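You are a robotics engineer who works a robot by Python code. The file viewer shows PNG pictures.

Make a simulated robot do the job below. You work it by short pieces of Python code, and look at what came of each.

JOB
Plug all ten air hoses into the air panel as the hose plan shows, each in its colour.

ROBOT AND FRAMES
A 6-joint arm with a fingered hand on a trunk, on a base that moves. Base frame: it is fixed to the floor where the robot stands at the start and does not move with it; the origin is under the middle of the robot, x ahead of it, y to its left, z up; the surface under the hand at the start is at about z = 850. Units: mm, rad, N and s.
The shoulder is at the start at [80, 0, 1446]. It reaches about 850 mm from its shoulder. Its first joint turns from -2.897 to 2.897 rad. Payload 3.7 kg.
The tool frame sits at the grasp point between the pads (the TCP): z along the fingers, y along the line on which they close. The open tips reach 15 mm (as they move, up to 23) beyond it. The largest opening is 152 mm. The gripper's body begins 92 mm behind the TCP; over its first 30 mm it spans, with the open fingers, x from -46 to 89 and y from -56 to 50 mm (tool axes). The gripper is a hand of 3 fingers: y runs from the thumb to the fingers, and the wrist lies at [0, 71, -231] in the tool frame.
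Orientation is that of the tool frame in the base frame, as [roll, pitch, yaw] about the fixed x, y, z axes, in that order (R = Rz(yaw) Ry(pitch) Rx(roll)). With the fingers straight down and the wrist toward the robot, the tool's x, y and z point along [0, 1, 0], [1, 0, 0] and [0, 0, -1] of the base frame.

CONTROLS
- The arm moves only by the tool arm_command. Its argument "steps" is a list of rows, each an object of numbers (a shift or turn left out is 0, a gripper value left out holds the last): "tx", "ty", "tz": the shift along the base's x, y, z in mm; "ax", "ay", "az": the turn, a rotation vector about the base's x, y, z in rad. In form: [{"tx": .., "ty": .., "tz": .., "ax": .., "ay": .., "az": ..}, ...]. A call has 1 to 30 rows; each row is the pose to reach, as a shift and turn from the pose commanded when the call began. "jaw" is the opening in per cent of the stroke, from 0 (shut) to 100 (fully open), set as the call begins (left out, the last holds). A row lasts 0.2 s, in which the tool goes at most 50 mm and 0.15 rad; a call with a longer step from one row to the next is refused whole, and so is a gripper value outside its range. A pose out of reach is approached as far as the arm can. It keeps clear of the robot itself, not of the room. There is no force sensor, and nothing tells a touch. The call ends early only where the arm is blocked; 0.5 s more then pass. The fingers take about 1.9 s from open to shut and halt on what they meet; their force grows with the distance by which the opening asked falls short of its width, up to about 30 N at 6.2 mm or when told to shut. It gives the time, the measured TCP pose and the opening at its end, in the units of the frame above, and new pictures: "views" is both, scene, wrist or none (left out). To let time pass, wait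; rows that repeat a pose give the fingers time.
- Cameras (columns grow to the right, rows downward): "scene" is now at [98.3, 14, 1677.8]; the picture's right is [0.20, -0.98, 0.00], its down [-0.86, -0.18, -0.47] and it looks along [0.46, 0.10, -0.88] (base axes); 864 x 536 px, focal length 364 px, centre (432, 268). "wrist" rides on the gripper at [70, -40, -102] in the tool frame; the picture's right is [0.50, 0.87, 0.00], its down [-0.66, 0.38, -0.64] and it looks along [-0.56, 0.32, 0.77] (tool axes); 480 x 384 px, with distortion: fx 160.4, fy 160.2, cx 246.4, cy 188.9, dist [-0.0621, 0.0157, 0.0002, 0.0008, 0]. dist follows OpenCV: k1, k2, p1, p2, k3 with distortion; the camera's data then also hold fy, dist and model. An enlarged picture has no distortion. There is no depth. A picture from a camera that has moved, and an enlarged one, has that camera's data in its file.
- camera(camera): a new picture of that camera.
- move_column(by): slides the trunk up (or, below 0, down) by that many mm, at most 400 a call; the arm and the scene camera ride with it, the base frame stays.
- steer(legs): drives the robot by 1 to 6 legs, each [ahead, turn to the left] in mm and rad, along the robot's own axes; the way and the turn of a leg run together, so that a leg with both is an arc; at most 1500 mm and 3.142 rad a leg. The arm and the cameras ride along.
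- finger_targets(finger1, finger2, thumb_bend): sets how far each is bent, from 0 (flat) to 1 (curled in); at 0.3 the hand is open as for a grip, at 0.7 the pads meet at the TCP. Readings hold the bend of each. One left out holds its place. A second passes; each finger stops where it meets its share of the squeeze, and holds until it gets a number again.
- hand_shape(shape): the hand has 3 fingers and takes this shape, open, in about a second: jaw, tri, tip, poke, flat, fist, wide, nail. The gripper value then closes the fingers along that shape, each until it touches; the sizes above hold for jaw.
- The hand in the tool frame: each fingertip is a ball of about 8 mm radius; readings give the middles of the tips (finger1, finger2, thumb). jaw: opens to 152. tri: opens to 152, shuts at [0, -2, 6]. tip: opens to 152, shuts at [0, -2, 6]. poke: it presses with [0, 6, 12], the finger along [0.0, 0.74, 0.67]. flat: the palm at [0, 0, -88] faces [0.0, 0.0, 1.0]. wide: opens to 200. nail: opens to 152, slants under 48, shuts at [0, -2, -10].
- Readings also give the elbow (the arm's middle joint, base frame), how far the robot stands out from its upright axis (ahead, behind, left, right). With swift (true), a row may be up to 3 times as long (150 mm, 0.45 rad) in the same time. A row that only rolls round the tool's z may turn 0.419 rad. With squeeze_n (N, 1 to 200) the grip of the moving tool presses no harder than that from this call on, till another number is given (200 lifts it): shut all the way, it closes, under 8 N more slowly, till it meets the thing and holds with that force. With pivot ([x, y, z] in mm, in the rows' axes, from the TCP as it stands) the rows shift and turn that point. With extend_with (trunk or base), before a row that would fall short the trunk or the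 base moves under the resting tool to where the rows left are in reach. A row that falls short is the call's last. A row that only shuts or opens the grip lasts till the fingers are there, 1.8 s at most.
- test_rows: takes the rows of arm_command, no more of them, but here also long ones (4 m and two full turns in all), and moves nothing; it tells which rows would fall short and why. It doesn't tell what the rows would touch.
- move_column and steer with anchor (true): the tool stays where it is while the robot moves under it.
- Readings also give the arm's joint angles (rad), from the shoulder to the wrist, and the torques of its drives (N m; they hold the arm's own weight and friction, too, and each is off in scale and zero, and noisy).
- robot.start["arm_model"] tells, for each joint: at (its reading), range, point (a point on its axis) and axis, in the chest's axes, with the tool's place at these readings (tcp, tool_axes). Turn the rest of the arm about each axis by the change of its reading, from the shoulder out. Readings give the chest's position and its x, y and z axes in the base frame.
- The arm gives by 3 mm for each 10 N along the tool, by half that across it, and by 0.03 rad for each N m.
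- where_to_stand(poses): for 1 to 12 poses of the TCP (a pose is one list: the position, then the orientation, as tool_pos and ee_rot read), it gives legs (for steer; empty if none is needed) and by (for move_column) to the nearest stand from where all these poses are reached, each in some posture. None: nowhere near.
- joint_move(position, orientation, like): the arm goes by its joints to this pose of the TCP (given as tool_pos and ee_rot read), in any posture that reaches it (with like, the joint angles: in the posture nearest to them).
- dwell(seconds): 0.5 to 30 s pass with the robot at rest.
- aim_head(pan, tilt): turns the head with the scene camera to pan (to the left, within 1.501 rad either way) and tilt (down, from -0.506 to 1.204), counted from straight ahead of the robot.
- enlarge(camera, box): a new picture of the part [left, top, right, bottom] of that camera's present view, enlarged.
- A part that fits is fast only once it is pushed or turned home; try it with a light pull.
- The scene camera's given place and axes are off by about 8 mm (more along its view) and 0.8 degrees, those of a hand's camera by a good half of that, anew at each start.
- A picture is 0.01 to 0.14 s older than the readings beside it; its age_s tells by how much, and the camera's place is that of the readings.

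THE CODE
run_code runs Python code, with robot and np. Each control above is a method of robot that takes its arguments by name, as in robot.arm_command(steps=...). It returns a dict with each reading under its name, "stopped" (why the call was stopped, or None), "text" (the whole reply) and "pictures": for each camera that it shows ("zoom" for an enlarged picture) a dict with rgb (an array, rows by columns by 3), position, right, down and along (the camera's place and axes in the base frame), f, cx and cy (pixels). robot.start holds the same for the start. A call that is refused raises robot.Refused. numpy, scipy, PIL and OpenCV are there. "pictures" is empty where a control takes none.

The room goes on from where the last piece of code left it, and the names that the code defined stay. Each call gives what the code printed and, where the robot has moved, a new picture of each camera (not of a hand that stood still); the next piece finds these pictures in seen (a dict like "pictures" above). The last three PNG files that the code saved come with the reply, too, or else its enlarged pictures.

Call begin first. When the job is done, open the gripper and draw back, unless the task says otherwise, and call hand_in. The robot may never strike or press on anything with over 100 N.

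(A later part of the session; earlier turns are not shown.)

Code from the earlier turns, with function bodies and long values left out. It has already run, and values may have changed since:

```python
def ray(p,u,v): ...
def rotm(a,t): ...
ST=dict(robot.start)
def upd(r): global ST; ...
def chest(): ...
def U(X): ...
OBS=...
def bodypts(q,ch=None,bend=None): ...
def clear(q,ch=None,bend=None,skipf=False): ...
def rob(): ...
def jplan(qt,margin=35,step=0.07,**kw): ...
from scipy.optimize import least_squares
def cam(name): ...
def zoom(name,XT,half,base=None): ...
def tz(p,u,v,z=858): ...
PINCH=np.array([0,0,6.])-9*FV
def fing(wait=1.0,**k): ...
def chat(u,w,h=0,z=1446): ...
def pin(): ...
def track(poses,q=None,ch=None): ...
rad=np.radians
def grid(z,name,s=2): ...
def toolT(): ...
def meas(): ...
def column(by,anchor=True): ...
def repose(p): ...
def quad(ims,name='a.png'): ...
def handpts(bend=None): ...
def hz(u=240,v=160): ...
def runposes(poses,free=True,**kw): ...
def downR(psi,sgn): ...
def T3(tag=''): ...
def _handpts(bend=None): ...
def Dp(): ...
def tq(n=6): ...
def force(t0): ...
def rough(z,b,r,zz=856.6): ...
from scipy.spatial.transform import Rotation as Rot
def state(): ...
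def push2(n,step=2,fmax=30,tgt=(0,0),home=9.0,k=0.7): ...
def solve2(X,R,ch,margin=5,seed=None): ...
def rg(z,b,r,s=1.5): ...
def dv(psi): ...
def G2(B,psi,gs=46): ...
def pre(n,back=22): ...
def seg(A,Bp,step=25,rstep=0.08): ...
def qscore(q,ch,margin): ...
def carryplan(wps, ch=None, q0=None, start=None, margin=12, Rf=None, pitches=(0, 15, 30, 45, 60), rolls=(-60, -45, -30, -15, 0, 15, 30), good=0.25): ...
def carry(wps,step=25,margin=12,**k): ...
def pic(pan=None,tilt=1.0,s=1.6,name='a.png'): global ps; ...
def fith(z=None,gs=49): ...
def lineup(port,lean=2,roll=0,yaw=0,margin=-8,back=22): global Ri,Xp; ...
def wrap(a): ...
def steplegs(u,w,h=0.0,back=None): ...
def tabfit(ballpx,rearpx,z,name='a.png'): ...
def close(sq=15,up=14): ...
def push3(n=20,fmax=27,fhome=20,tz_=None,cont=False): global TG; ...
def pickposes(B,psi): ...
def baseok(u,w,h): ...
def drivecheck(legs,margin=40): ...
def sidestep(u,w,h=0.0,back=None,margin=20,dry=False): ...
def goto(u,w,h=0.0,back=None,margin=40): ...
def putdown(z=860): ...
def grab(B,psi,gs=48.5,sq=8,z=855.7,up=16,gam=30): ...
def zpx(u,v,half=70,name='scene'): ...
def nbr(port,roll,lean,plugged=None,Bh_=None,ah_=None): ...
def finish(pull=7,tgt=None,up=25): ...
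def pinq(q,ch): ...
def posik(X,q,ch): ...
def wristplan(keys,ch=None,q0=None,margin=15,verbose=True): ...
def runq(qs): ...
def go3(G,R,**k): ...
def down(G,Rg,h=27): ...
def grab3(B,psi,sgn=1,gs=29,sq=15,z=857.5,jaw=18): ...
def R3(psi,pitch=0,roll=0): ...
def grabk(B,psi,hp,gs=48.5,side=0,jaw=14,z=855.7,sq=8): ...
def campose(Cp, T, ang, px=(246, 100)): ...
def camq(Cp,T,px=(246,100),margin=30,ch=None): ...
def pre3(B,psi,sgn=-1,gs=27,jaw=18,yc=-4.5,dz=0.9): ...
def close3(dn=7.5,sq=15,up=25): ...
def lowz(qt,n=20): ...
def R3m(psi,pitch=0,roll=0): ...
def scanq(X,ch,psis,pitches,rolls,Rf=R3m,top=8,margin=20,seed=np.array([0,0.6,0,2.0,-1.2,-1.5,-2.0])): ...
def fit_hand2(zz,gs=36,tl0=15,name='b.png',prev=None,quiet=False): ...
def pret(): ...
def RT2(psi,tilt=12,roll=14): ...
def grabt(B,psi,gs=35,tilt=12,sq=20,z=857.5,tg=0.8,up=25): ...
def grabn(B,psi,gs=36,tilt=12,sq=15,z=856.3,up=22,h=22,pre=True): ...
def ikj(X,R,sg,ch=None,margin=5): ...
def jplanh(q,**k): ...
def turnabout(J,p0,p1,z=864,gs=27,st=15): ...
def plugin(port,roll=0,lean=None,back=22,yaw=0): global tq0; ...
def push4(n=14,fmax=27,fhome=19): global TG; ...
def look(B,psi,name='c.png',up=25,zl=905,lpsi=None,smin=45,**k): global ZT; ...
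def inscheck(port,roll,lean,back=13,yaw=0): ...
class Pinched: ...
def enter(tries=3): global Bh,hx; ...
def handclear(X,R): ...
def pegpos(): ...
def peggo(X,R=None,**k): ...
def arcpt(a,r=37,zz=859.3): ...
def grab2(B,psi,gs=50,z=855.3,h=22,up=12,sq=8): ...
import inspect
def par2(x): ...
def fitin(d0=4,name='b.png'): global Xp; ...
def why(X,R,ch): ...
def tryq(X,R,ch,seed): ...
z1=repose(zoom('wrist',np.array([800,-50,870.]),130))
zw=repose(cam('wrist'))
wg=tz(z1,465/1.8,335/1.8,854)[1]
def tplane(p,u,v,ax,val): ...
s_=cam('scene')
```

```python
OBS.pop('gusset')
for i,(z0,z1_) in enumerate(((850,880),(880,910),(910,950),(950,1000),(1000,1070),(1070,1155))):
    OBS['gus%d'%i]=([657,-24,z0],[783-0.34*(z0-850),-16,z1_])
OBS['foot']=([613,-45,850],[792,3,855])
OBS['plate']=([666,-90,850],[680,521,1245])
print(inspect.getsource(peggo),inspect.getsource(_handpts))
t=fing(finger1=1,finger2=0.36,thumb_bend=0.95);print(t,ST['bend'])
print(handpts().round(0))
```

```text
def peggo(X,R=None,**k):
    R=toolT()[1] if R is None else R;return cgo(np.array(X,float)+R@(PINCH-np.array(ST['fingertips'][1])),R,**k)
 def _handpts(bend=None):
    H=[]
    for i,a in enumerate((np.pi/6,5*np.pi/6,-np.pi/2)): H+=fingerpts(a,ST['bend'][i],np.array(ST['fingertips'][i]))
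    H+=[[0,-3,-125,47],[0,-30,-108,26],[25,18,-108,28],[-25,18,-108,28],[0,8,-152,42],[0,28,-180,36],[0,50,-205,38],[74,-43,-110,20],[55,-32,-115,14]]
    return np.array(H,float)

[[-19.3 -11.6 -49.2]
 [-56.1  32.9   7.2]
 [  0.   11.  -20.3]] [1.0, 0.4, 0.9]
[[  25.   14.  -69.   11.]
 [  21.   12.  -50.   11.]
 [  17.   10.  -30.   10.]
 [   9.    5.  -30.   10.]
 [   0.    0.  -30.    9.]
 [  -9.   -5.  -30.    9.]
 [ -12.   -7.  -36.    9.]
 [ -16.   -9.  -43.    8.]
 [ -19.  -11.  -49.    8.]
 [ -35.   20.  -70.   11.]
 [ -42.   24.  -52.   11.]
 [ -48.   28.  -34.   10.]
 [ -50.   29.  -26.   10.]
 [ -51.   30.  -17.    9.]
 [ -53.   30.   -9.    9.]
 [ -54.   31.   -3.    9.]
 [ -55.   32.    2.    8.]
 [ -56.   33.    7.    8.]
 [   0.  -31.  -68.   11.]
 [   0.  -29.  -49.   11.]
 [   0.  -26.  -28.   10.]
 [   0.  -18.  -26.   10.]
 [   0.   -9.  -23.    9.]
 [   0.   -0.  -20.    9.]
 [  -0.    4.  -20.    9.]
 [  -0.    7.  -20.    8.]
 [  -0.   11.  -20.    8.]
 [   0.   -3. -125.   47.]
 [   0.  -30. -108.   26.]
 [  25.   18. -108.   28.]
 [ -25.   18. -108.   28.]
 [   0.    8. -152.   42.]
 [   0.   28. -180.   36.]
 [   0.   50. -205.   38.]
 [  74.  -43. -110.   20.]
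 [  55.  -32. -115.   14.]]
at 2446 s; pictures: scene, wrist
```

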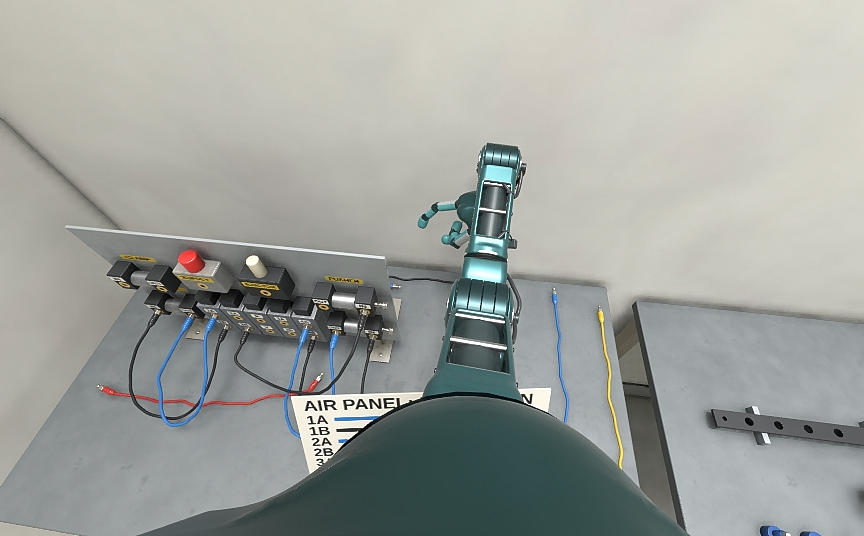

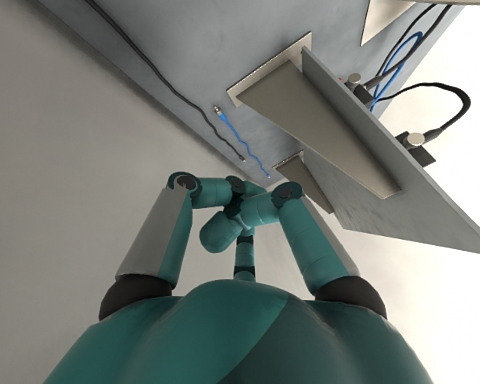

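```python
def rakeR(lean,az=0):
    # peg (tool dir 150 deg) points along azimuth az
    R=downR(rad(az-150+300),1)  # placeholder
    d=dv(rad(az));z=np.array([0,0,-1.]);ft=np.array([-0.866,0.5,0]);zt=np.array([0,0,1.])
    R=np.array([d,np.cross(z,d),z]).T@np.array([ft,np.cross(zt,ft),zt])
    return rotm(np.array([-d[1],d[0],0]),-rad(lean))@R
PG=np.array(ST['fingertips'][1]);u0,w0,h0=rob()
for z in (1260,1280,1300,1320,1340,1360):
    ch=chat(u0,w0,h0,z)
    for L in (6,12):
        R=rakeR(L);o=[]
        for uu in (890,860,830,800):
            X=np.array([uu,-292,859.])+R@(PINCH-PG);q,e=tryq(X,R,ch,[0,0.9,0,0.6,0,-1.7,-1]);o.append((round(e),round(q[3],2),round(q[5],2),clear(q,ch,skipf=True)[:2]))
        print(z,L,o)
print(R[:,2],R@PG)
for z in (1260,1290,1320,1350):
    ch=chat(u0,w0,h0,z);o=[]
    for uu in (800,780,760,740,720):
        q,e=tryq(np.array([uu,-292,857.]),R3m(-90),ch,[0,0.9,0,0.6,0,-1.7,0]);o.append((uu,round(e),round(q[3],2),round(q[5],2),clear(q,ch,skipf=True)[0]))
    print(z,o)
```

```text
1260 6 [(0, np.float64(0.93), np.float64(-1.98), (-58.8, 'sign')), (25, np.float64(1.17), np.float64(-2.01), (-57.7, 'sign')), (50, np.float64(1.37), np.float64(-2.01), (-52.3, 'sign')), (71, np.float64(1.54), np.float64(-2.01), (-50.7, 'sign'))]
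1260 12 [(0, np.float64(1.11), np.float64(-1.96), (-58.4, 'sign')), (12, np.float64(1.32), np.float64(-2.01), (-52.9, 'sign')), (34, np.float64(1.49), np.float64(-2.01), (-50.4, 'sign')), (52, np.float64(1.64), np.float64(-2.01), (-59.7, 'sign'))]
1280 6 [(0, np.float64(0.87), np.float64(-1.93), (-40.1, 'sign')), (8, np.float64(1.12), np.float64(-2.01), (-47.2, 'sign')), (33, np.float64(1.32), np.float64(-2.01), (-54.4, 'sign')), (54, np.float64(1.5), np.float64(-2.01), (-63.3, 'sign'))]
1280 12 [(0, np.float64(1.06), np.float64(-1.91), (-48.0, 'sign')), (0, np.float64(1.27), np.float64(-1.99), (-53.4, 'sign')), (17, np.float64(1.44), np.float64(-2.01), (-62.5, 'sign')), (35, np.float64(1.6), np.float64(-2.01), (-71.2, 'sign'))]
1300 6 [(0, np.float64(0.79), np.float64(-1.87), (-28.9, 'sign')), (0, np.float64(1.06), np.float64(-1.98), (-57.5, 'sign')), (16, np.float64(1.27), np.float64(-2.01), (-65.8, 'sign')), (37, np.float64(1.45), np.float64(-2.01), (-68.5, 'sign'))]
1300 12 [(0, np.float64(0.99), np.float64(-1.86), (-55.9, 'sign')), (0, np.float64(1.21), np.float64(-1.94), (-64.3, 'sign')), (0, np.float64(1.4), np.float64(-2.01), (-69.8, 'sign')), (17, np.float64(1.55), np.float64(-2.01), (-58.5, 'sign'))]
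1320 6 [(0, np.float64(0.69), np.float64(-1.8), (-11.4, 'sign')), (0, np.float64(1.0), np.float64(-1.92), (-55.7, 'sign')), (0, np.float64(1.21), np.float64(-2.0), (-67.3, 'sign')), (19, np.float64(1.39), np.float64(-2.01), (-56.7, 'sign'))]
1320 12 [(0, np.float64(0.92), np.float64(-1.79), (-48.2, 'sign')), (0, np.float64(1.15), np.float64(-1.89), (-69.0, 'sign')), (0, np.float64(1.34), np.float64(-1.95), (-58.4, 'sign')), (0, np.float64(1.5), np.float64(-2.0), (-53.2, 'sign'))]
1340 6 [(0, np.float64(0.55), np.float64(-1.7), (14.4, 'sign')), (0, np.float64(0.92), np.float64(-1.86), (-37.8, 'sign')), (0, np.float64(1.15), np.float64(-1.95), (-56.8, 'sign')), (1, np.float64(1.33), np.float64(-2.01), (-52.5, 'sign'))]
1340 12 [(0, np.float64(0.83), np.float64(-1.73), (-28.8, 'sign')), (0, np.float64(1.08), np.float64(-1.83), (-58.6, 'sign')), (0, np.float64(1.28), np.float64(-1.9), (-50.1, 'sign')), (0, np.float64(1.44), np.float64(-1.95), (-65.1, 'sign'))]
1360 6 [(1, np.float64(0.19), np.float64(-1.51), (67.6, 'sign')), (0, np.float64(0.82), np.float64(-1.79), (-17.9, 'sign')), (0, np.float64(1.08), np.float64(-1.89), (-49.2, 'sign')), (0, np.float64(1.27), np.float64(-1.95), (-63.4, 'sign'))]
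1360 12 [(0, np.float64(0.71), np.float64(-1.65), (-5.5, 'sign')), (0, np.float64(1.0), np.float64(-1.76), (-46.1, 'sign')), (0, np.float64(1.21), np.float64(-1.84), (-60.6, 'sign')), (0, np.float64(1.38), np.float64(-1.89), (-67.7, 'sign'))]
[ 0.208  0.    -0.978] [65.108  0.441  6.478]
1260 [(800, 67, np.float64(0.14), np.float64(-2.01), 21.2), (780, 115, np.float64(0.64), np.float64(-2.01), -30.6), (760, 190, np.float64(0.98), np.float64(-2.01), -55.5), (740, 259, np.float64(1.26), np.float64(-2.01), -56.9), (720, 338, np.float64(1.56), np.float64(-2.01), -55.5)]
1290 [(800, 43, np.float64(0.03), np.float64(-1.88), 48.4), (780, 6, np.float64(0.21), np.float64(-2.01), 26.9), (760, 124, np.float64(0.79), np.float64(-2.01), -33.6), (740, 183, np.float64(1.06), np.float64(-2.01), -53.3), (720, 238, np.float64(1.3), np.float64(-2.01), -57.3)]
1320 [(800, 24, np.float64(0.6), np.float64(-2.01), -1.2), (780, 13, np.float64(0.45), np.float64(-2.01), 13.5), (760, 55, np.float64(0.55), np.float64(-2.01), -2.1), (740, 118, np.float64(0.87), np.float64(-2.01), -40.2), (720, 165, np.float64(1.1), np.float64(-2.01), -65.7)]
1350 [(800, 31, np.float64(0.6), np.float64(-2.01), 11.8), (780, 40, np.float64(0.22), np.float64(-1.89), 56.8), (760, 30, np.float64(0.28), np.float64(-1.96), 44.2), (740, 52, np.float64(0.65), np.float64(-2.01), -5.0), (720, 102, np.float64(0.91), np.float64(-2.01), -35.5)]
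at 2446 s; pictures: none, as the robot has not moved
```

```python
def shell(L,wt=-292,q7=None,zt=857,q4s=(0.15,0.3,0.45,0.6)):
    for q4 in q4s:
        o=[]
        for zc in (1260,1300,1340,1380,1420,1470):
            ch=chat(u0,w0,h0,zc);best=None
            def f(x):
                q=np.array([x[0],x[1],0,q4,0,x[2],0]);X,R=pinq(q,ch);return [X[1]-wt,X[2]-zt,100*(np.degrees(np.arcsin(R[0,2]))-L)/10]
            s=least_squares(f,[0.1,0.9,-1.7]);q=np.array([s.x[0],s.x[1],0,q4,0,s.x[2],0]);X,R=pinq(q,ch)
            o.append('%d: u%.0f J6 %.2f c%.0f'%(zc,X[0],q[5],clear(q,ch,skipf=True)[0]))
        print('L',L,'q4',q4,' | '.join(o))
for L in (0,8,16): shell(L)
```

```text
L 0 q4 0.15 1260: u788 J6 -2.05 c16 | 1300: u774 J6 -1.98 c38 | 1340: u756 J6 -1.91 c55 | 1380: u735 J6 -1.83 c69 | 1420: u710 J6 -1.75 c75 | 1470: u671 J6 -1.65 c75
L 0 q4 0.3 1260: u789 J6 -2.13 c0 | 1300: u774 J6 -2.06 c22 | 1340: u757 J6 -1.99 c36 | 1380: u735 J6 -1.92 c48 | 1420: u710 J6 -1.84 c54 | 1470: u671 J6 -1.74 c65
L 0 q4 0.45 1260: u785 J6 -2.22 c-15 | 1300: u771 J6 -2.15 c3 | 1340: u753 J6 -2.07 c16 | 1380: u732 J6 -2.00 c25 | 1420: u706 J6 -1.92 c31 | 1470: u667 J6 -1.82 c43
L 0 q4 0.6 1260: u778 J6 -2.30 c-32 | 1300: u764 J6 -2.23 c-16 | 1340: u746 J6 -2.15 c-4 | 1380: u724 J6 -2.08 c1 | 1420: u698 J6 -2.00 c7 | 1470: u658 J6 -1.89 c23
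L 8 q4 0.15 1260: u823 J6 -1.92 c20 | 1300: u809 J6 -1.85 c42 | 1340: u792 J6 -1.78 c59 | 1380: u772 J6 -1.71 c74 | 1420: u747 J6 -1.63 c74 | 1470: u710 J6 -1.53 c74
L 8 q4 0.3 1260: u823 J6 -2.01 c4 | 1300: u810 J6 -1.94 c26 | 1340: u793 J6 -1.87 c40 | 1380: u772 J6 -1.79 c54 | 1420: u748 J6 -1.71 c60 | 1470: u710 J6 -1.61 c71
L 8 q4 0.45 1260: u820 J6 -2.09 c-12 | 1300: u806 J6 -2.02 c8 | 1340: u789 J6 -1.95 c21 | 1380: u769 J6 -1.87 c31 | 1420: u744 J6 -1.80 c37 | 1470: u706 J6 -1.69 c49
L 8 q4 0.6 1260: u813 J6 -2.17 c-28 | 1300: u799 J6 -2.10 c-12 | 1340: u782 J6 -2.03 c1 | 1380: u761 J6 -1.95 c7 | 1420: u736 J6 -1.87 c13 | 1470: u698 J6 -1.77 c28
L 16 q4 0.15 1260: u857 J6 -1.79 c21 | 1300: u843 J6 -1.72 c43 | 1340: u827 J6 -1.65 c62 | 1380: u807 J6 -1.57 c68 | 1420: u783 J6 -1.50 c68 | 1470: u746 J6 -1.39 c68
L 16 q4 0.3 1260: u857 J6 -1.87 c6 | 1300: u844 J6 -1.80 c28 | 1340: u827 J6 -1.73 c43 | 1380: u807 J6 -1.66 c57 | 1420: u783 J6 -1.58 c63 | 1470: u746 J6 -1.48 c68
L 16 q4 0.45 1260: u854 J6 -1.96 c-10 | 1300: u840 J6 -1.89 c10 | 1340: u824 J6 -1.81 c23 | 1380: u803 J6 -1.74 c34 | 1420: u779 J6 -1.66 c40 | 1470: u742 J6 -1.56 c52
L 16 q4 0.6 1260: u847 J6 -2.04 c-26 | 1300: u833 J6 -1.97 c-9 | 1340: u817 J6 -1.89 c3 | 1380: u796 J6 -1.82 c10 | 1420: u771 J6 -1.74 c16 | 1470: u734 J6 -1.64 c30
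at 2446 s; pictures: none, as the robot has not moved
```

```python
fing(thumb_bend=0.4);fing(finger1=0.5,finger2=0.5);fing(finger1=0.5);fing(thumb_bend=0.97);t=fing(finger1=0.635,finger2=0.635);print(t,ST['bend'])
PG=(t[0]+t[1])/2
def shellq(R,P,wt,zt,ch,q4=0.42,q0=None):
    def mk(x): return np.array([x[0],x[1],0,q4,x[2],x[3],x[4]])
    def f(x):
        X,Rq=pinq(mk(x),ch);X=X+Rq@(P-PINCH);return np.r_[X[1]-wt,X[2]-zt,200*Rot.from_matrix(Rq@R.T).as_rotvec()]
    s=least_squares(f,[0.1,0.9,0,-1.7,0] if q0 is None else q0[[0,1,4,5,6]]);q=mk(s.x);X,Rq=pinq(q,ch)
    return q,X+Rq@(P-PINCH),np.abs(s.fun).max()
for zc in (1345,1420):
    ch=chat(u0,w0,h0,zc)
    for L in (28,24,20,16,12,8,4,0):
        q,X,e=shellq(R3m(-90,0,L),PG,-293,859,ch);A=bodypts(q,ch);low=(A[10:,2]-A[10:,3]);o=np.argsort(low)[:4]
        print(zc,L,X.round(),q.round(2),round(e,2),clear(q,ch,skipf=True),[(int(i),round(low[i]-850)) for i in o])
```

```text
[[ 18.6  10.4   5.5]
 [-18.9  11.2   6. ]
 [  0.4  27.5 -32.1]] [0.63, 0.63, 0.96]
1345 28 [ 893. -293.  859.] [ 0.13  0.96  0.    0.42 -0.03 -1.59 -0.13] 0.0 (31.8, 'sign', 3) [(17, 1), (8, 1), (16, 5), (7, 5)]
1345 24 [ 878. -293.  859.] [ 0.13  0.97  0.    0.42 -0.04 -1.67 -0.13] 0.0 (33.7, 'sign', 3) [(17, 1), (8, 1), (16, 5), (7, 5)]
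1345 20 [ 862. -293.  859.] [ 0.13  0.97  0.    0.42 -0.05 -1.74 -0.13] 0.0 (34.9, 'sign', 3) [(17, 1), (8, 1), (16, 5), (7, 5)]
1345 16 [ 846. -293.  859.] [ 0.13  0.98  0.    0.42 -0.06 -1.81 -0.14] 0.0 (35.5, 'sign', 3) [(17, 1), (8, 1), (16, 5), (7, 5)]
1345 12 [ 829. -293.  859.] [ 0.13  0.98  0.    0.42 -0.07 -1.88 -0.14] 0.0 (35.4, 'sign', 3) [(17, 1), (8, 1), (16, 5), (7, 5)]
1345 8 [ 811. -293.  859.] [ 0.13  0.97  0.    0.42 -0.08 -1.95 -0.14] 0.0 (34.8, 'sign', 3) [(17, 1), (8, 1), (16, 5), (7, 5)]
1345 4 [ 793. -293.  859.] [ 0.13  0.97  0.    0.42 -0.09 -2.01 -0.15] 0.0 (33.5, 'sign', 3) [(17, 1), (8, 1), (16, 4), (7, 5)]
1345 0 [ 775. -293.  859.] [ 0.13  0.96  0.    0.42 -0.1  -2.07 -0.15] 0.0 (31.6, 'sign', 3) [(17, 1), (8, 1), (16, 4), (7, 5)]
1420 28 [ 852. -293.  859.] [ 0.14  0.82  0.    0.42 -0.03 -1.45 -0.14] 0.0 (48.6, 'sign', 4) [(17, 1), (8, 1), (16, 5), (7, 5)]
1420 24 [ 838. -293.  859.] [ 0.14  0.83  0.    0.42 -0.04 -1.53 -0.14] 0.0 (50.9, 'sign', 4) [(17, 1), (8, 1), (16, 5), (7, 5)]
1420 20 [ 822. -293.  859.] [ 0.14  0.83  0.    0.42 -0.05 -1.6  -0.14] 0.0 (52.4, 'sign', 4) [(17, 1), (8, 1), (16, 5), (7, 5)]
1420 16 [ 806. -293.  859.] [ 0.14  0.84  0.    0.42 -0.06 -1.67 -0.14] 0.0 (53.1, 'sign', 4) [(17, 1), (8, 1), (16, 5), (7, 5)]
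1420 12 [ 789. -293.  859.] [ 0.14  0.84  0.    0.42 -0.07 -1.74 -0.14] 0.0 (53.1, 'sign', 4) [(17, 1), (8, 1), (16, 5), (7, 5)]
1420 8 [ 771. -293.  859.] [ 0.14  0.83  0.    0.42 -0.08 -1.81 -0.14] 0.0 (52.3, 'sign', 4) [(17, 1), (8, 1), (16, 5), (7, 5)]
1420 4 [ 753. -293.  859.] [ 0.14  0.83  0.    0.42 -0.09 -1.87 -0.14] 0.0 (50.7, 'sign', 4) [(17, 1), (8, 1), (16, 4), (7, 5)]
1420 0 [ 734. -293.  859.] [ 0.14  0.82  0.    0.42 -0.1  -1.93 -0.15] 0.0 (48.3, 'sign', 4) [(17, 1), (8, 1), (16, 4), (7, 5)]
at 2458 s; pictures: scene, wrist
```

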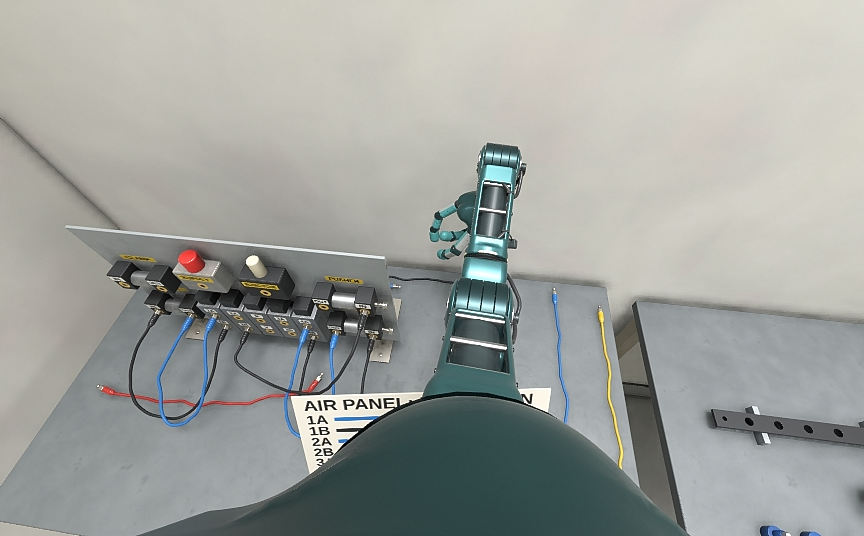

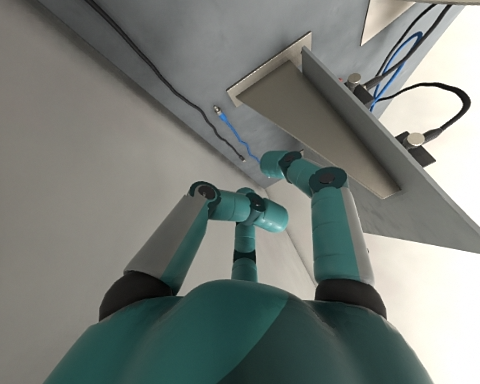

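```python
s_=cam('scene');print(tz(s_,291,396,1114).round(),tz(s_,551,388,1114).round())
qR,X,e=shellq(R3m(-90,0,28),PG,-293,859,chat(u0,w0,h0,1345))
jplan(qR);zc=ST['chest position'][2];print(zc,np.round(ST['joint angles'],2))
column(1385-zc,anchor=False);p,R=toolT();print((p+R@PG).round(1),ST['chest position'],np.round(ST['joint angles'],2),clear(np.array(ST['joint angles']),skipf=True))
zk=repose(zoom('wrist',np.array([867,-298,856.]),70));grid(zk,'c.png',1.5)
```

```text
[ 449.   51. 1114.] [ 515. -365. 1114.]
1465.0 [ 0.13  0.96  0.    0.42 -0.02 -1.59 -0.14]
[ 895.1 -293.9  900. ] [248.3, -173.4, 1387.5] [ 0.13  0.96  0.    0.42 -0.02 -1.59 -0.14] (70.4, 'sign', 4)
at 2466 s; pictures: scene, wrist, c.png
```

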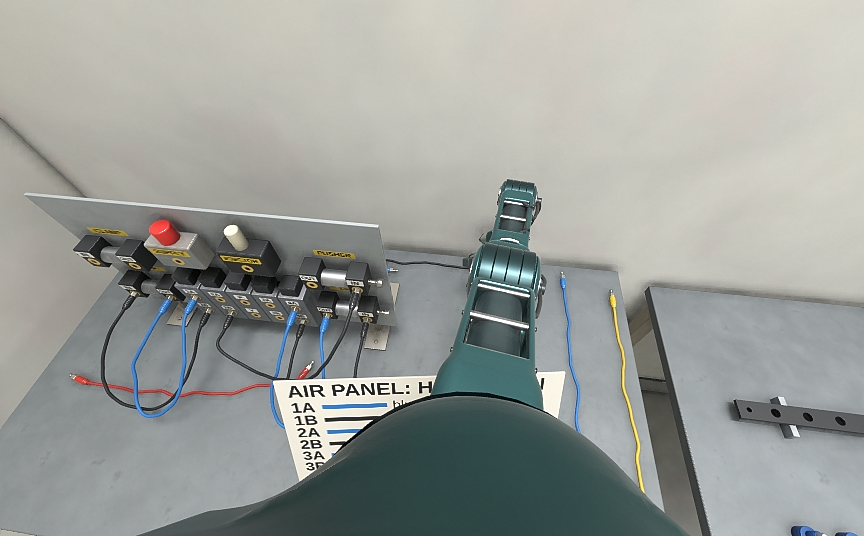

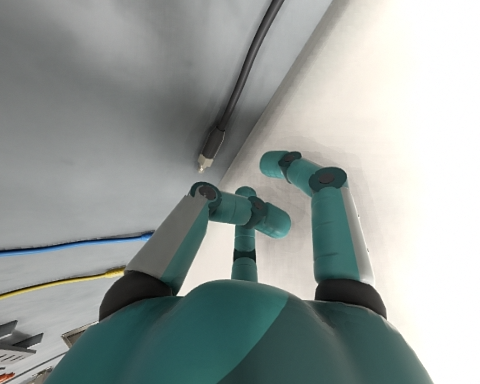

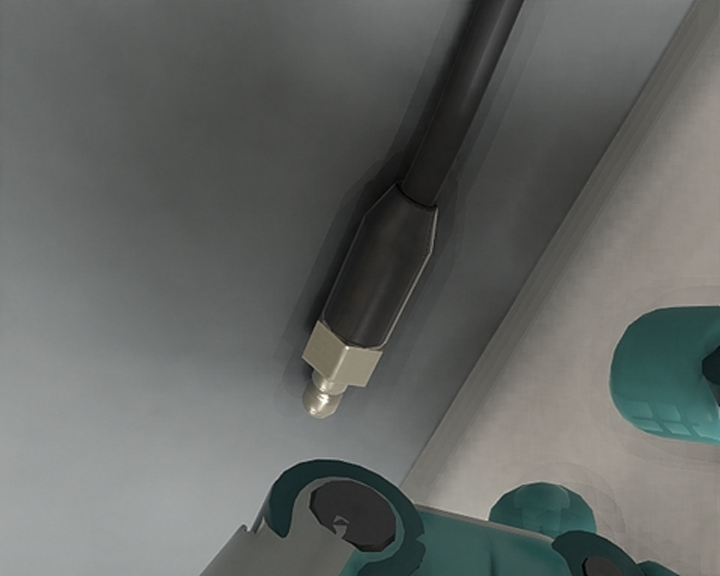

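```python
B,psi=rg(zk,(320,402),(420,192));print(fit_table2(zk,B,psi,'b.png'))
print(tz(zk,690/1.5,0,850).round(),tz(zk,405/1.5,480/1.5,850).round())
```

```text
rough [ 866.2 -324.1  856.6] -90.1 48.9
table fit [ 866.1 -323.2  856.6] psi -89.7 pitch -0.3 score 63
(array([ 866.145, -323.235,  856.617]), np.float64(-1.5649004902979442), 63.07052362827459)
[ 900. -231.  850.] [ 901. -352.  850.]
at 2466 s; pictures: b.png
```

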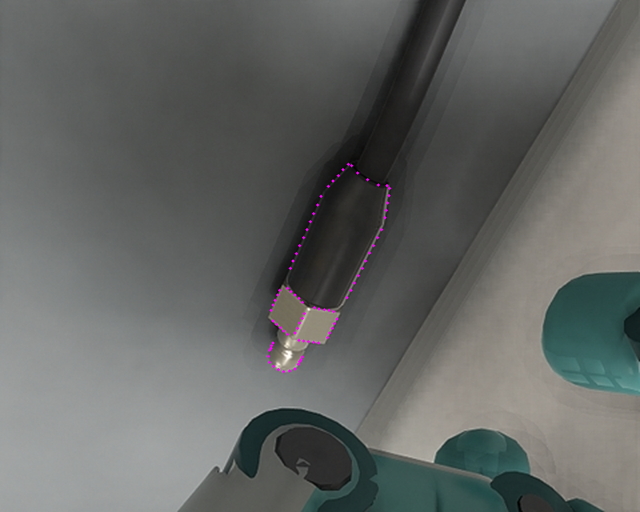

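```python
t=fing(finger1=0.655,finger2=0.655);PG=(t[0]+t[1])/2;print(t)
def pgz():
    p,R=toolT();return [(p+R@np.array(k)).round(1) for k in ST['fingertips'][:2]]
print(pgz());zt=np.mean([k[2] for k in pgz()])
column(868-zt,anchor=False);print(pgz(),ST['chest position'][2]);t0=tq(1)
def rakego(L,wt,zt,q4=0.42):
    R=R3m(-90,0,L);q,X,e=shellq(R,PG,wt,zt,chest(),q4);c=clear(q,skipf=True);assert c[0]>12 and e<0.1 and q[5]>-1.99,(c,q)
    p0,R0=toolT();X0=p0+R0@PG;n=max(2,int(np.linalg.norm(X-X0)/6));runposes(seg(pin(),(X+R@(PINCH-PG),R),8,0.03));return X
ims=[]
for L,zt in ((28,859.8),(24,859.6),(20,859.6),(16,859.6)):
    X=rakego(L,-295,zt);print(L,X.round(1),pgz(),force(t0).round(0),np.round(ST['joint angles'],2));ims.append(hz(235,175)['rgb'])
quad(ims)
```

```text
[[ 15.5   8.6   6.2]
 [-15.1   9.5   6.2]
 [  0.4  28.2 -34.7]]
[array([ 893.4, -278.2,  898.6]), array([ 894.1, -308.8,  898.9])]
[array([ 891.7, -277.7,  867.9]), array([ 892.5, -308.3,  868.3])] 1355.5
28 [ 889.5 -295.   859.8] [array([ 889.8, -279.4,  860. ]), array([ 889.6, -311. ,  861.2])] [-1. -0. -1.] [ 0.14  1.    0.    0.3  -0.03 -1.52 -0.14]
24 [ 874.1 -295.   859.6] [array([ 874.5, -279.7,  859.9]), array([ 873.7, -310.3,  859.5])] [-3.  0. -4.] [ 0.13  0.98  0.    0.38 -0.04 -1.62 -0.13]
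20 [ 857.4 -295.   859.6] [array([ 857.4, -279.7,  859.8]), array([ 857. , -310. ,  859.4])] [-4. -1. -4.] [ 0.14  0.96  0.    0.41 -0.04 -1.72 -0.14]
16 [ 840.7 -295.   859.6] [array([ 840.8, -281.1,  859.4]), array([ 839.9, -310.2,  859.2])] [-3. -2. -4.] [ 0.13  0.95  0.    0.44 -0.06 -1.81 -0.14]
at 2474 s; pictures: scene, wrist, a.png
```

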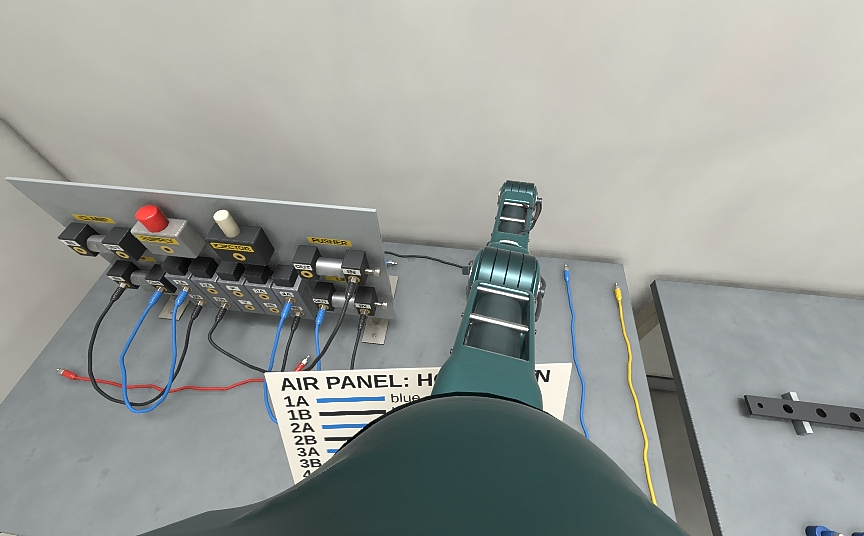

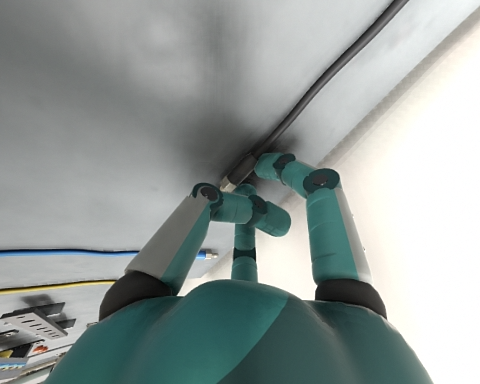

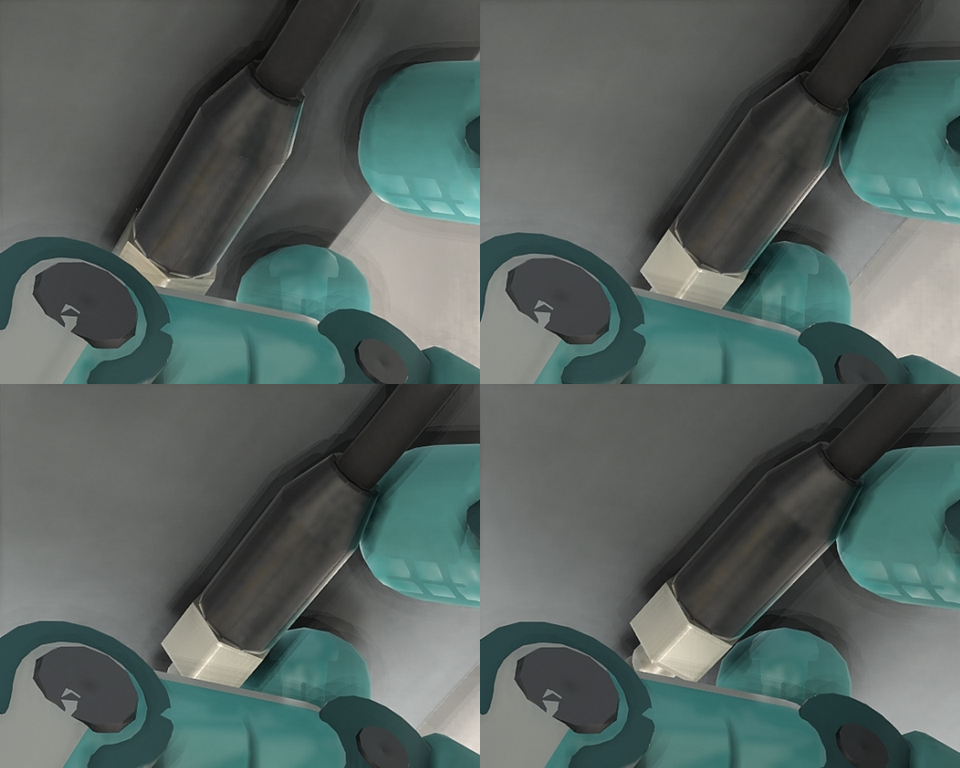

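```python
ims=[]
for L,zt,w_ in ((12,859.6,-292),(8,859.6,-289)):
    X=rakego(L,w_,zt);print(L,X.round(1),pgz(),force(t0).round(0),np.round(ST['joint angles'],2));ims.append(hz(235,175)['rgb'])
# lift by trunk, re-lean, come down behind the plug
column(65,anchor=False);ch=chest();print(ST['chest position'][2])
for L in (14,18): 
    X=rakego(L,-287,905 if L==14 else 880);print(L,X.round(1),np.round(ST['joint angles'],2))
ims.append(hz(235,175)['rgb']);quad(ims)
zk=repose(zoom('wrist',np.array([792,-290,856.]),70));grid(zk,'c.png',1.5)
```

```text
12 [ 824.  -292.   859.6] [array([ 824.2, -277.9,  859.7]), array([ 823.3, -307. ,  859.5])] [-5.  0. -6.] [ 0.13  0.98  0.    0.38 -0.07 -1.84 -0.14]
8 [ 806.7 -289.   859.6] [array([ 806.7, -274.9,  859.5]), array([ 805.8, -304. ,  859.4])] [-5.  0. -4.] [ 0.13  0.95  0.    0.45 -0.08 -1.95 -0.14]
1419.4
14 [ 824.7 -287.   905. ] [ 0.12  0.94  0.    0.39 -0.06 -1.78 -0.12]
18 [ 828.4 -287.   880. ] [ 0.12  0.89  0.    0.39 -0.05 -1.66 -0.13]
at 2480 s; pictures: scene, wrist, a.png, c.png
```

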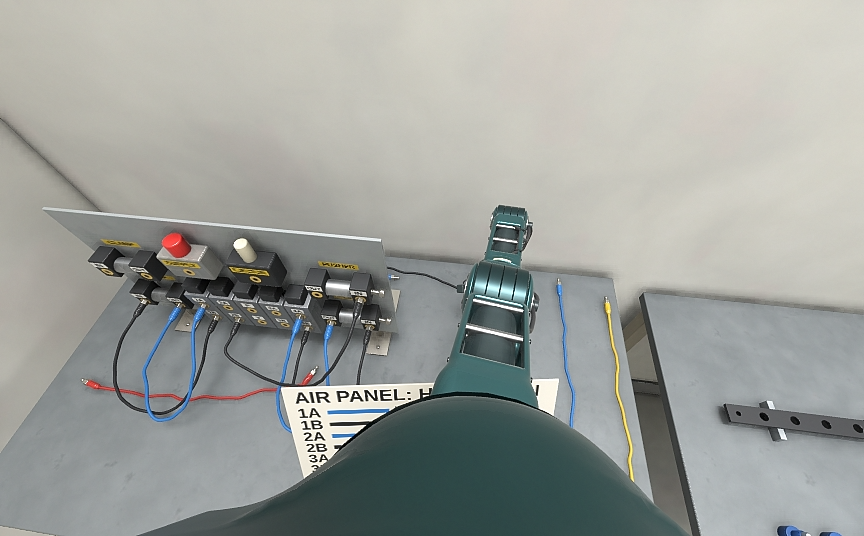

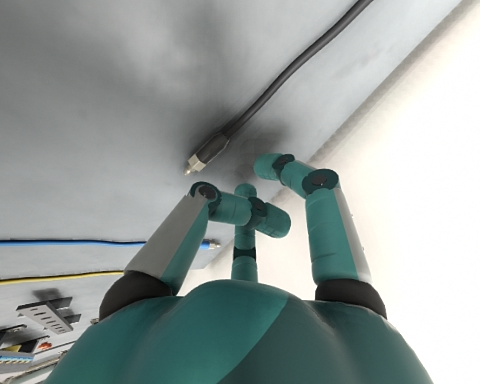

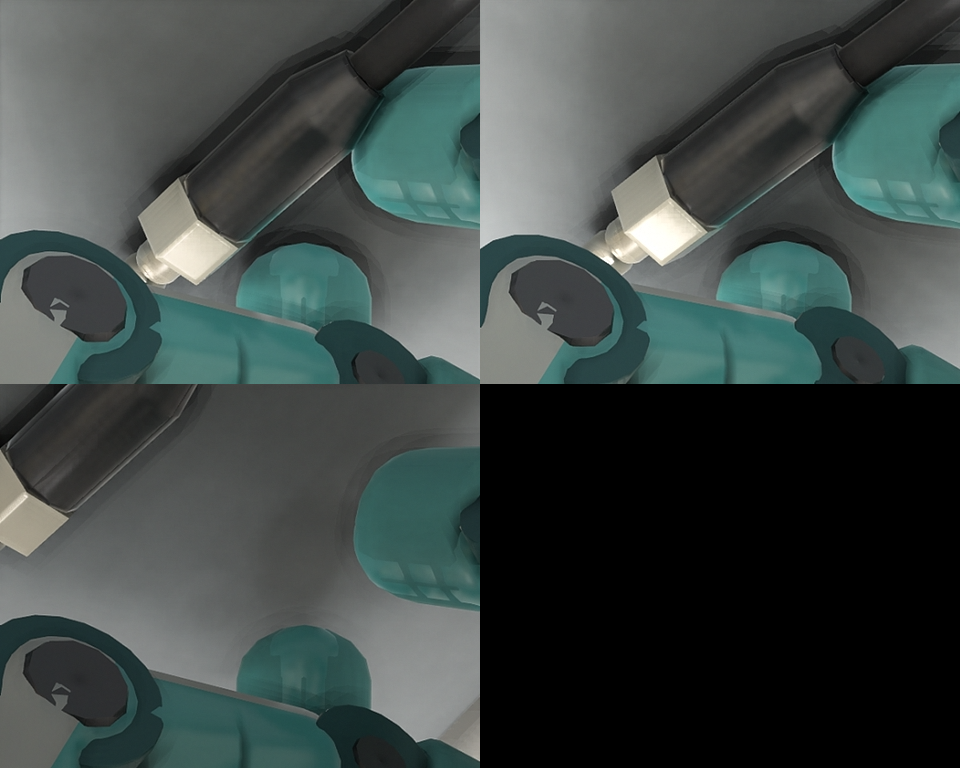

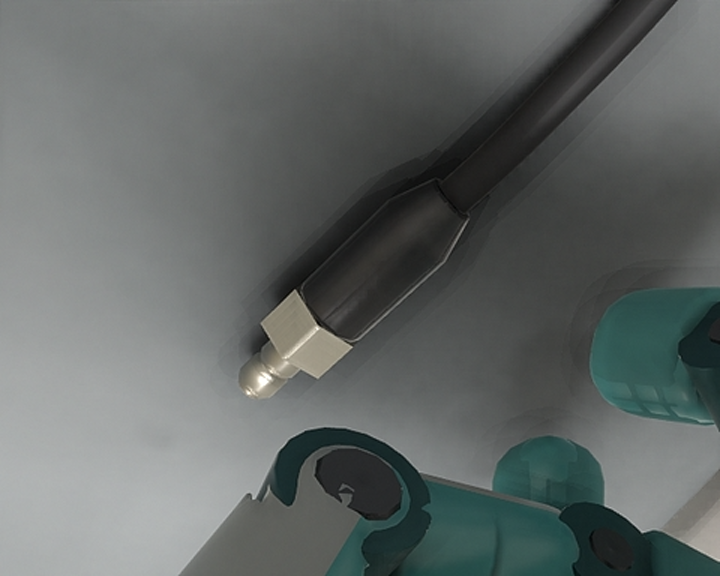

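```python
B,psi=rg(zk,(260,378),(456,197));B,psi,s=fit_table2(zk,B,psi,'b.png')
G=B-25*dv(psi);print(G)
for zc in (1320,1345,1370):
    ch=chat(u0,w0,h0,zc)
    for L in (0,4,8,12):
        R=rotm(np.array([0,1.,0]),-rad(L))@downR(psi,-1)
        q,X,e=shellq(R,np.array([0,-4.5,-10]),G[1],857.5,ch,0.36);print(zc,L,X.round(),q.round(2),clear(q,ch,skipf=True))
```

```text
rough [ 779.2 -312.5  856.6] -110.5 48.5
table fit [ 779.3 -312.3  856.7] psi -109.9 pitch 0.1 score 61
[ 787.837 -288.838  856.678]
1320 0 [ 766. -289.  858.] [ 0.17  1.    0.    0.36  0.13 -2.05  0.19] (20.3, 'sign', 3)
1320 4 [ 783. -289.  858.] [ 0.17  1.01  0.    0.36  0.13 -1.99  0.18] (22.6, 'sign', 3)
1320 8 [ 801. -289.  858.] [ 0.17  1.02  0.    0.36  0.14 -1.93  0.17] (24.3, 'sign', 3)
1320 12 [ 818. -289.  857.] [ 0.17  1.02  0.    0.36  0.15 -1.86  0.16] (25.5, 'sign', 3)
1345 0 [ 754. -289.  857.] [ 0.17  0.96  0.    0.36  0.12 -2.01  0.18] (28.9, 'sign', 3)
1345 4 [ 772. -289.  858.] [ 0.17  0.97  0.    0.36  0.13 -1.95  0.17] (31.3, 'sign', 3)
1345 8 [ 789. -289.  857.] [ 0.17  0.97  0.    0.36  0.14 -1.88  0.16] (33.0, 'sign', 3)
1345 12 [ 806. -289.  857.] [ 0.17  0.98  0.    0.36  0.15 -1.82  0.15] (34.2, 'sign', 3)
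1370 0 [ 741. -289.  858.] [ 0.18  0.91  0.    0.36  0.12 -1.96  0.17] (36.5, 'sign', 4)
1370 4 [ 759. -289.  858.] [ 0.18  0.92  0.    0.36  0.12 -1.9   0.16] (39.3, 'sign', 4)
1370 8 [ 777. -289.  858.] [ 0.18  0.93  0.    0.36  0.13 -1.84  0.15] (41.4, 'sign', 4)
1370 12 [ 794. -289.  858.] [ 0.18  0.93  0.    0.36  0.14 -1.78  0.14] (42.8, 'sign', 4)
at 2480 s; pictures: b.png
```

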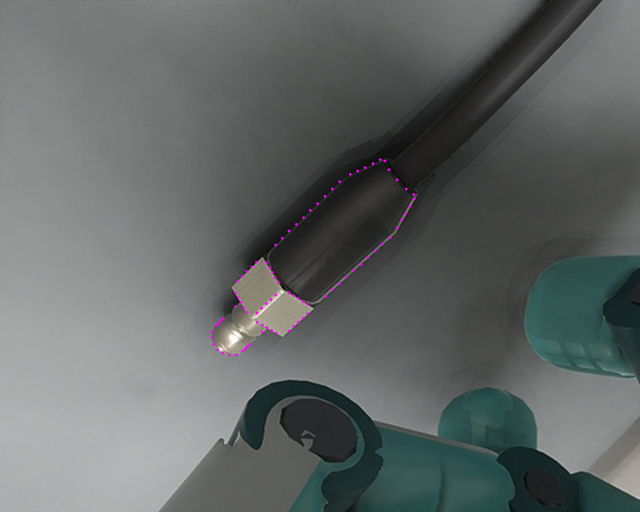

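```python
ims=[]
for L,zt,w_ in ((19,868,-287),(18,859.6,-287),(14,859.6,-287),(10,859.6,-286),(6,859.6,-283)):
    X=rakego(L,w_,zt);print(L,X.round(1),np.round(ST['joint angles'],2));ims.append(hz(235,175)['rgb'])
rakego(9,-283,866);rakego(9,-283,885)
zk=repose(zoom('wrist',np.array([750,-285,856.]),70));grid(zk,'c.png',1.5)
B,psi,s=fit_table2(zk,np.array([738,-305,856.6]),rad(-118),'b.png')
```

```text
19 [ 825.2 -287.   868. ] [ 0.13  0.87  0.    0.39 -0.05 -1.62 -0.13]
18 [ 816.1 -287.   859.6] [ 0.13  0.84  0.    0.43 -0.05 -1.64 -0.13]
14 [ 798.3 -287.   859.6] [ 0.13  0.82  0.    0.46 -0.06 -1.73 -0.13]
10 [ 781.4 -286.   859.6] [ 0.13  0.82  0.    0.46 -0.07 -1.79 -0.13]
6 [ 763.4 -283.   859.6] [ 0.12  0.83  0.    0.44 -0.08 -1.85 -0.13]
table fit [ 735.5 -301.3  856.5] psi -114.7 pitch -0.0 score 63
at 2487 s; pictures: scene, wrist, c.png, b.png
```

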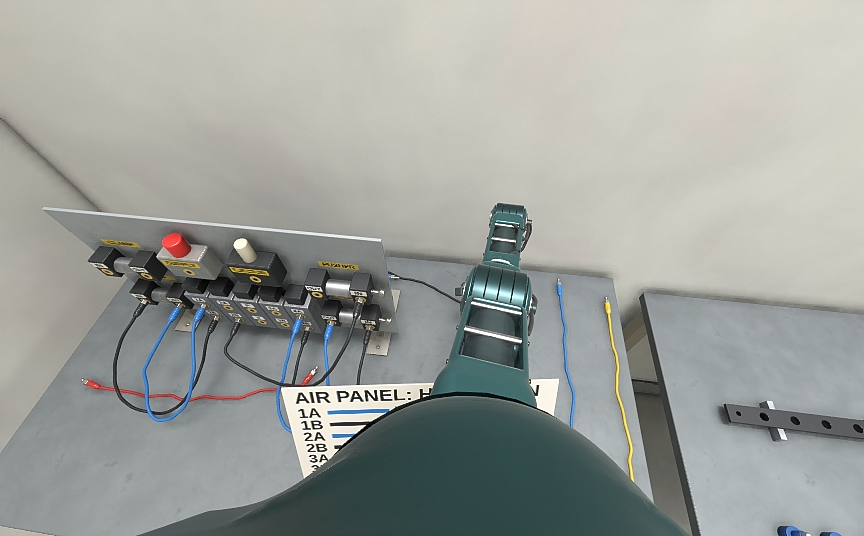

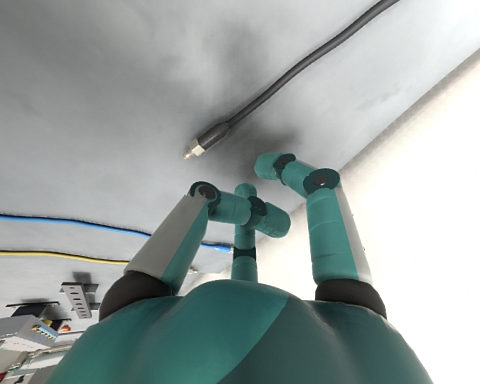

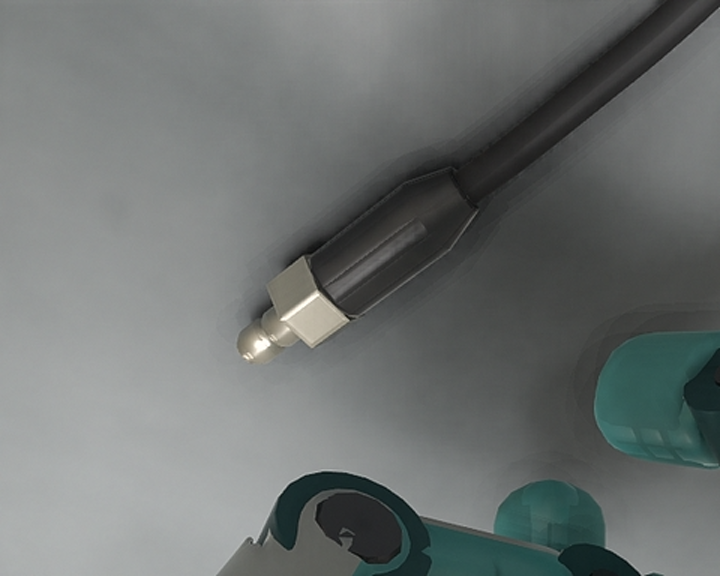

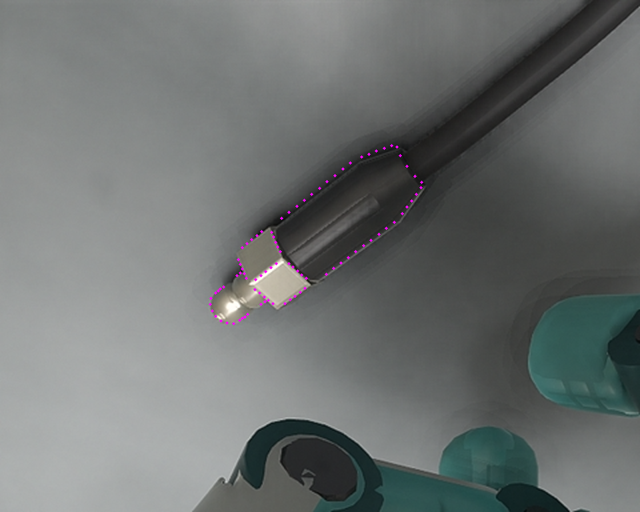

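```python
column(45,anchor=False)
fing(finger1=0.45,finger2=0.45);fing(thumb_bend=0.5)
upd(robot.hand_shape(shape='nail'));upd(robot.arm_command(steps=[{}]*8,jaw=18,squeeze_n=200));print(ST['fingertips'])
P3=np.array([0,-4.5,-10.]);G=B-25*dv(psi);G[2]=B[2]+0.9
Rg=rotm(np.array([0,1.,0]),-rad(2))@downR(psi,-1)
for zc in range(1350,1400,3):
    q,X,e=shellq(Rg,P3,G[1],G[2],chat(u0,w0,h0,zc),0.40)
    if X[0]<G[0]: break
print(zc,X.round(1),q.round(2),clear(q,chat(u0,w0,h0,zc),skipf=True));ZC=zc
jplan(q);column(ZC+28-ST['chest position'][2],anchor=False)
p,R=toolT();print((p+R@P3-G).round(1),np.round(ST['joint angles'],2))
```

```text
[[19.3, 10.7, -9.3], [-19.2, 10.5, -10.4], [-0.1, -21.3, -9.6]]
1383 [ 744.7 -278.6  857.4] [ 0.17  0.87  0.    0.4   0.18 -1.92  0.26] (33.8, 'sign', 4)
[-1.   0.4 28.9] [ 0.17  0.88  0.    0.39  0.18 -1.91  0.26]
at 2500 s; pictures: scene, wrist
```

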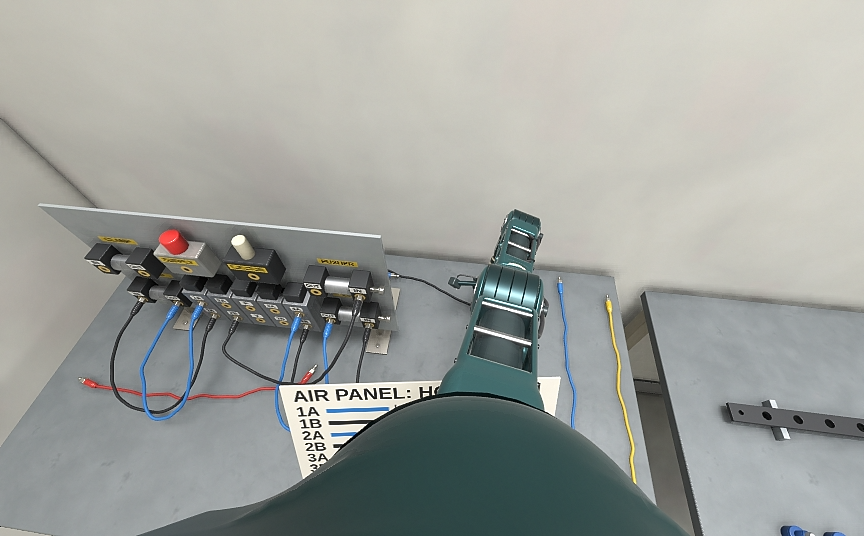

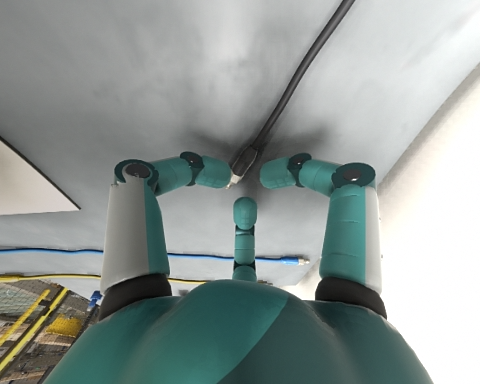

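```python
column(-24,anchor=False);t0=tq(1);p,R=toolT();print((p+R@P3-G).round(1))
tgt=G+[0,0,0.7]+Rg@(PINCH-P3);poses=seg(pin(),(tgt,Rg),2,0.02);qs=track(poses);print([round(q[3],2) for q in qs],clear(qs[-1],skipf=True))
runposes(poses);p,R=toolT();print((p+R@P3-G).round(1),(meas()-tgt).round(1),force(t0).round(0),np.round(ST['joint angles'],2))
ims=[hz(245,180)['rgb']]
upd(robot.arm_command(steps=[{}]*4,jaw=0,squeeze_n=15));T3(Dp());ims.append(hz(245,180)['rgb'])
column(25,anchor=False);T3(Dp());ims+=[hz(245,180)['rgb'],cam('wrist')['rgb']];quad(ims)
```

```text
[-1.3  1.3  3.7]
[np.float64(0.34), np.float64(0.24)] (59.7, 'sign', 4)
[ 0.2 -0.5  1.1] [ 0.4 -0.9  0.9] [ 0. -1. -1.] [ 0.17  0.93  0.    0.27  0.17 -1.84  0.24]
26.7 2503.7 16.0 [0.74, 0.74, 0.56] [[10.1, 6.0, -12.4], [-10.3, 6.0, -11.2], [0.1, -18.6, -10.1]]
27.3 2504.7 15.8 [0.74, 0.74, 0.56] [[10.1, 6.0, -12.4], [-10.2, 6.6, -12.0], [0.1, -18.6, -10.1]]
at 2505 s; pictures: scene, wrist, a.png
```

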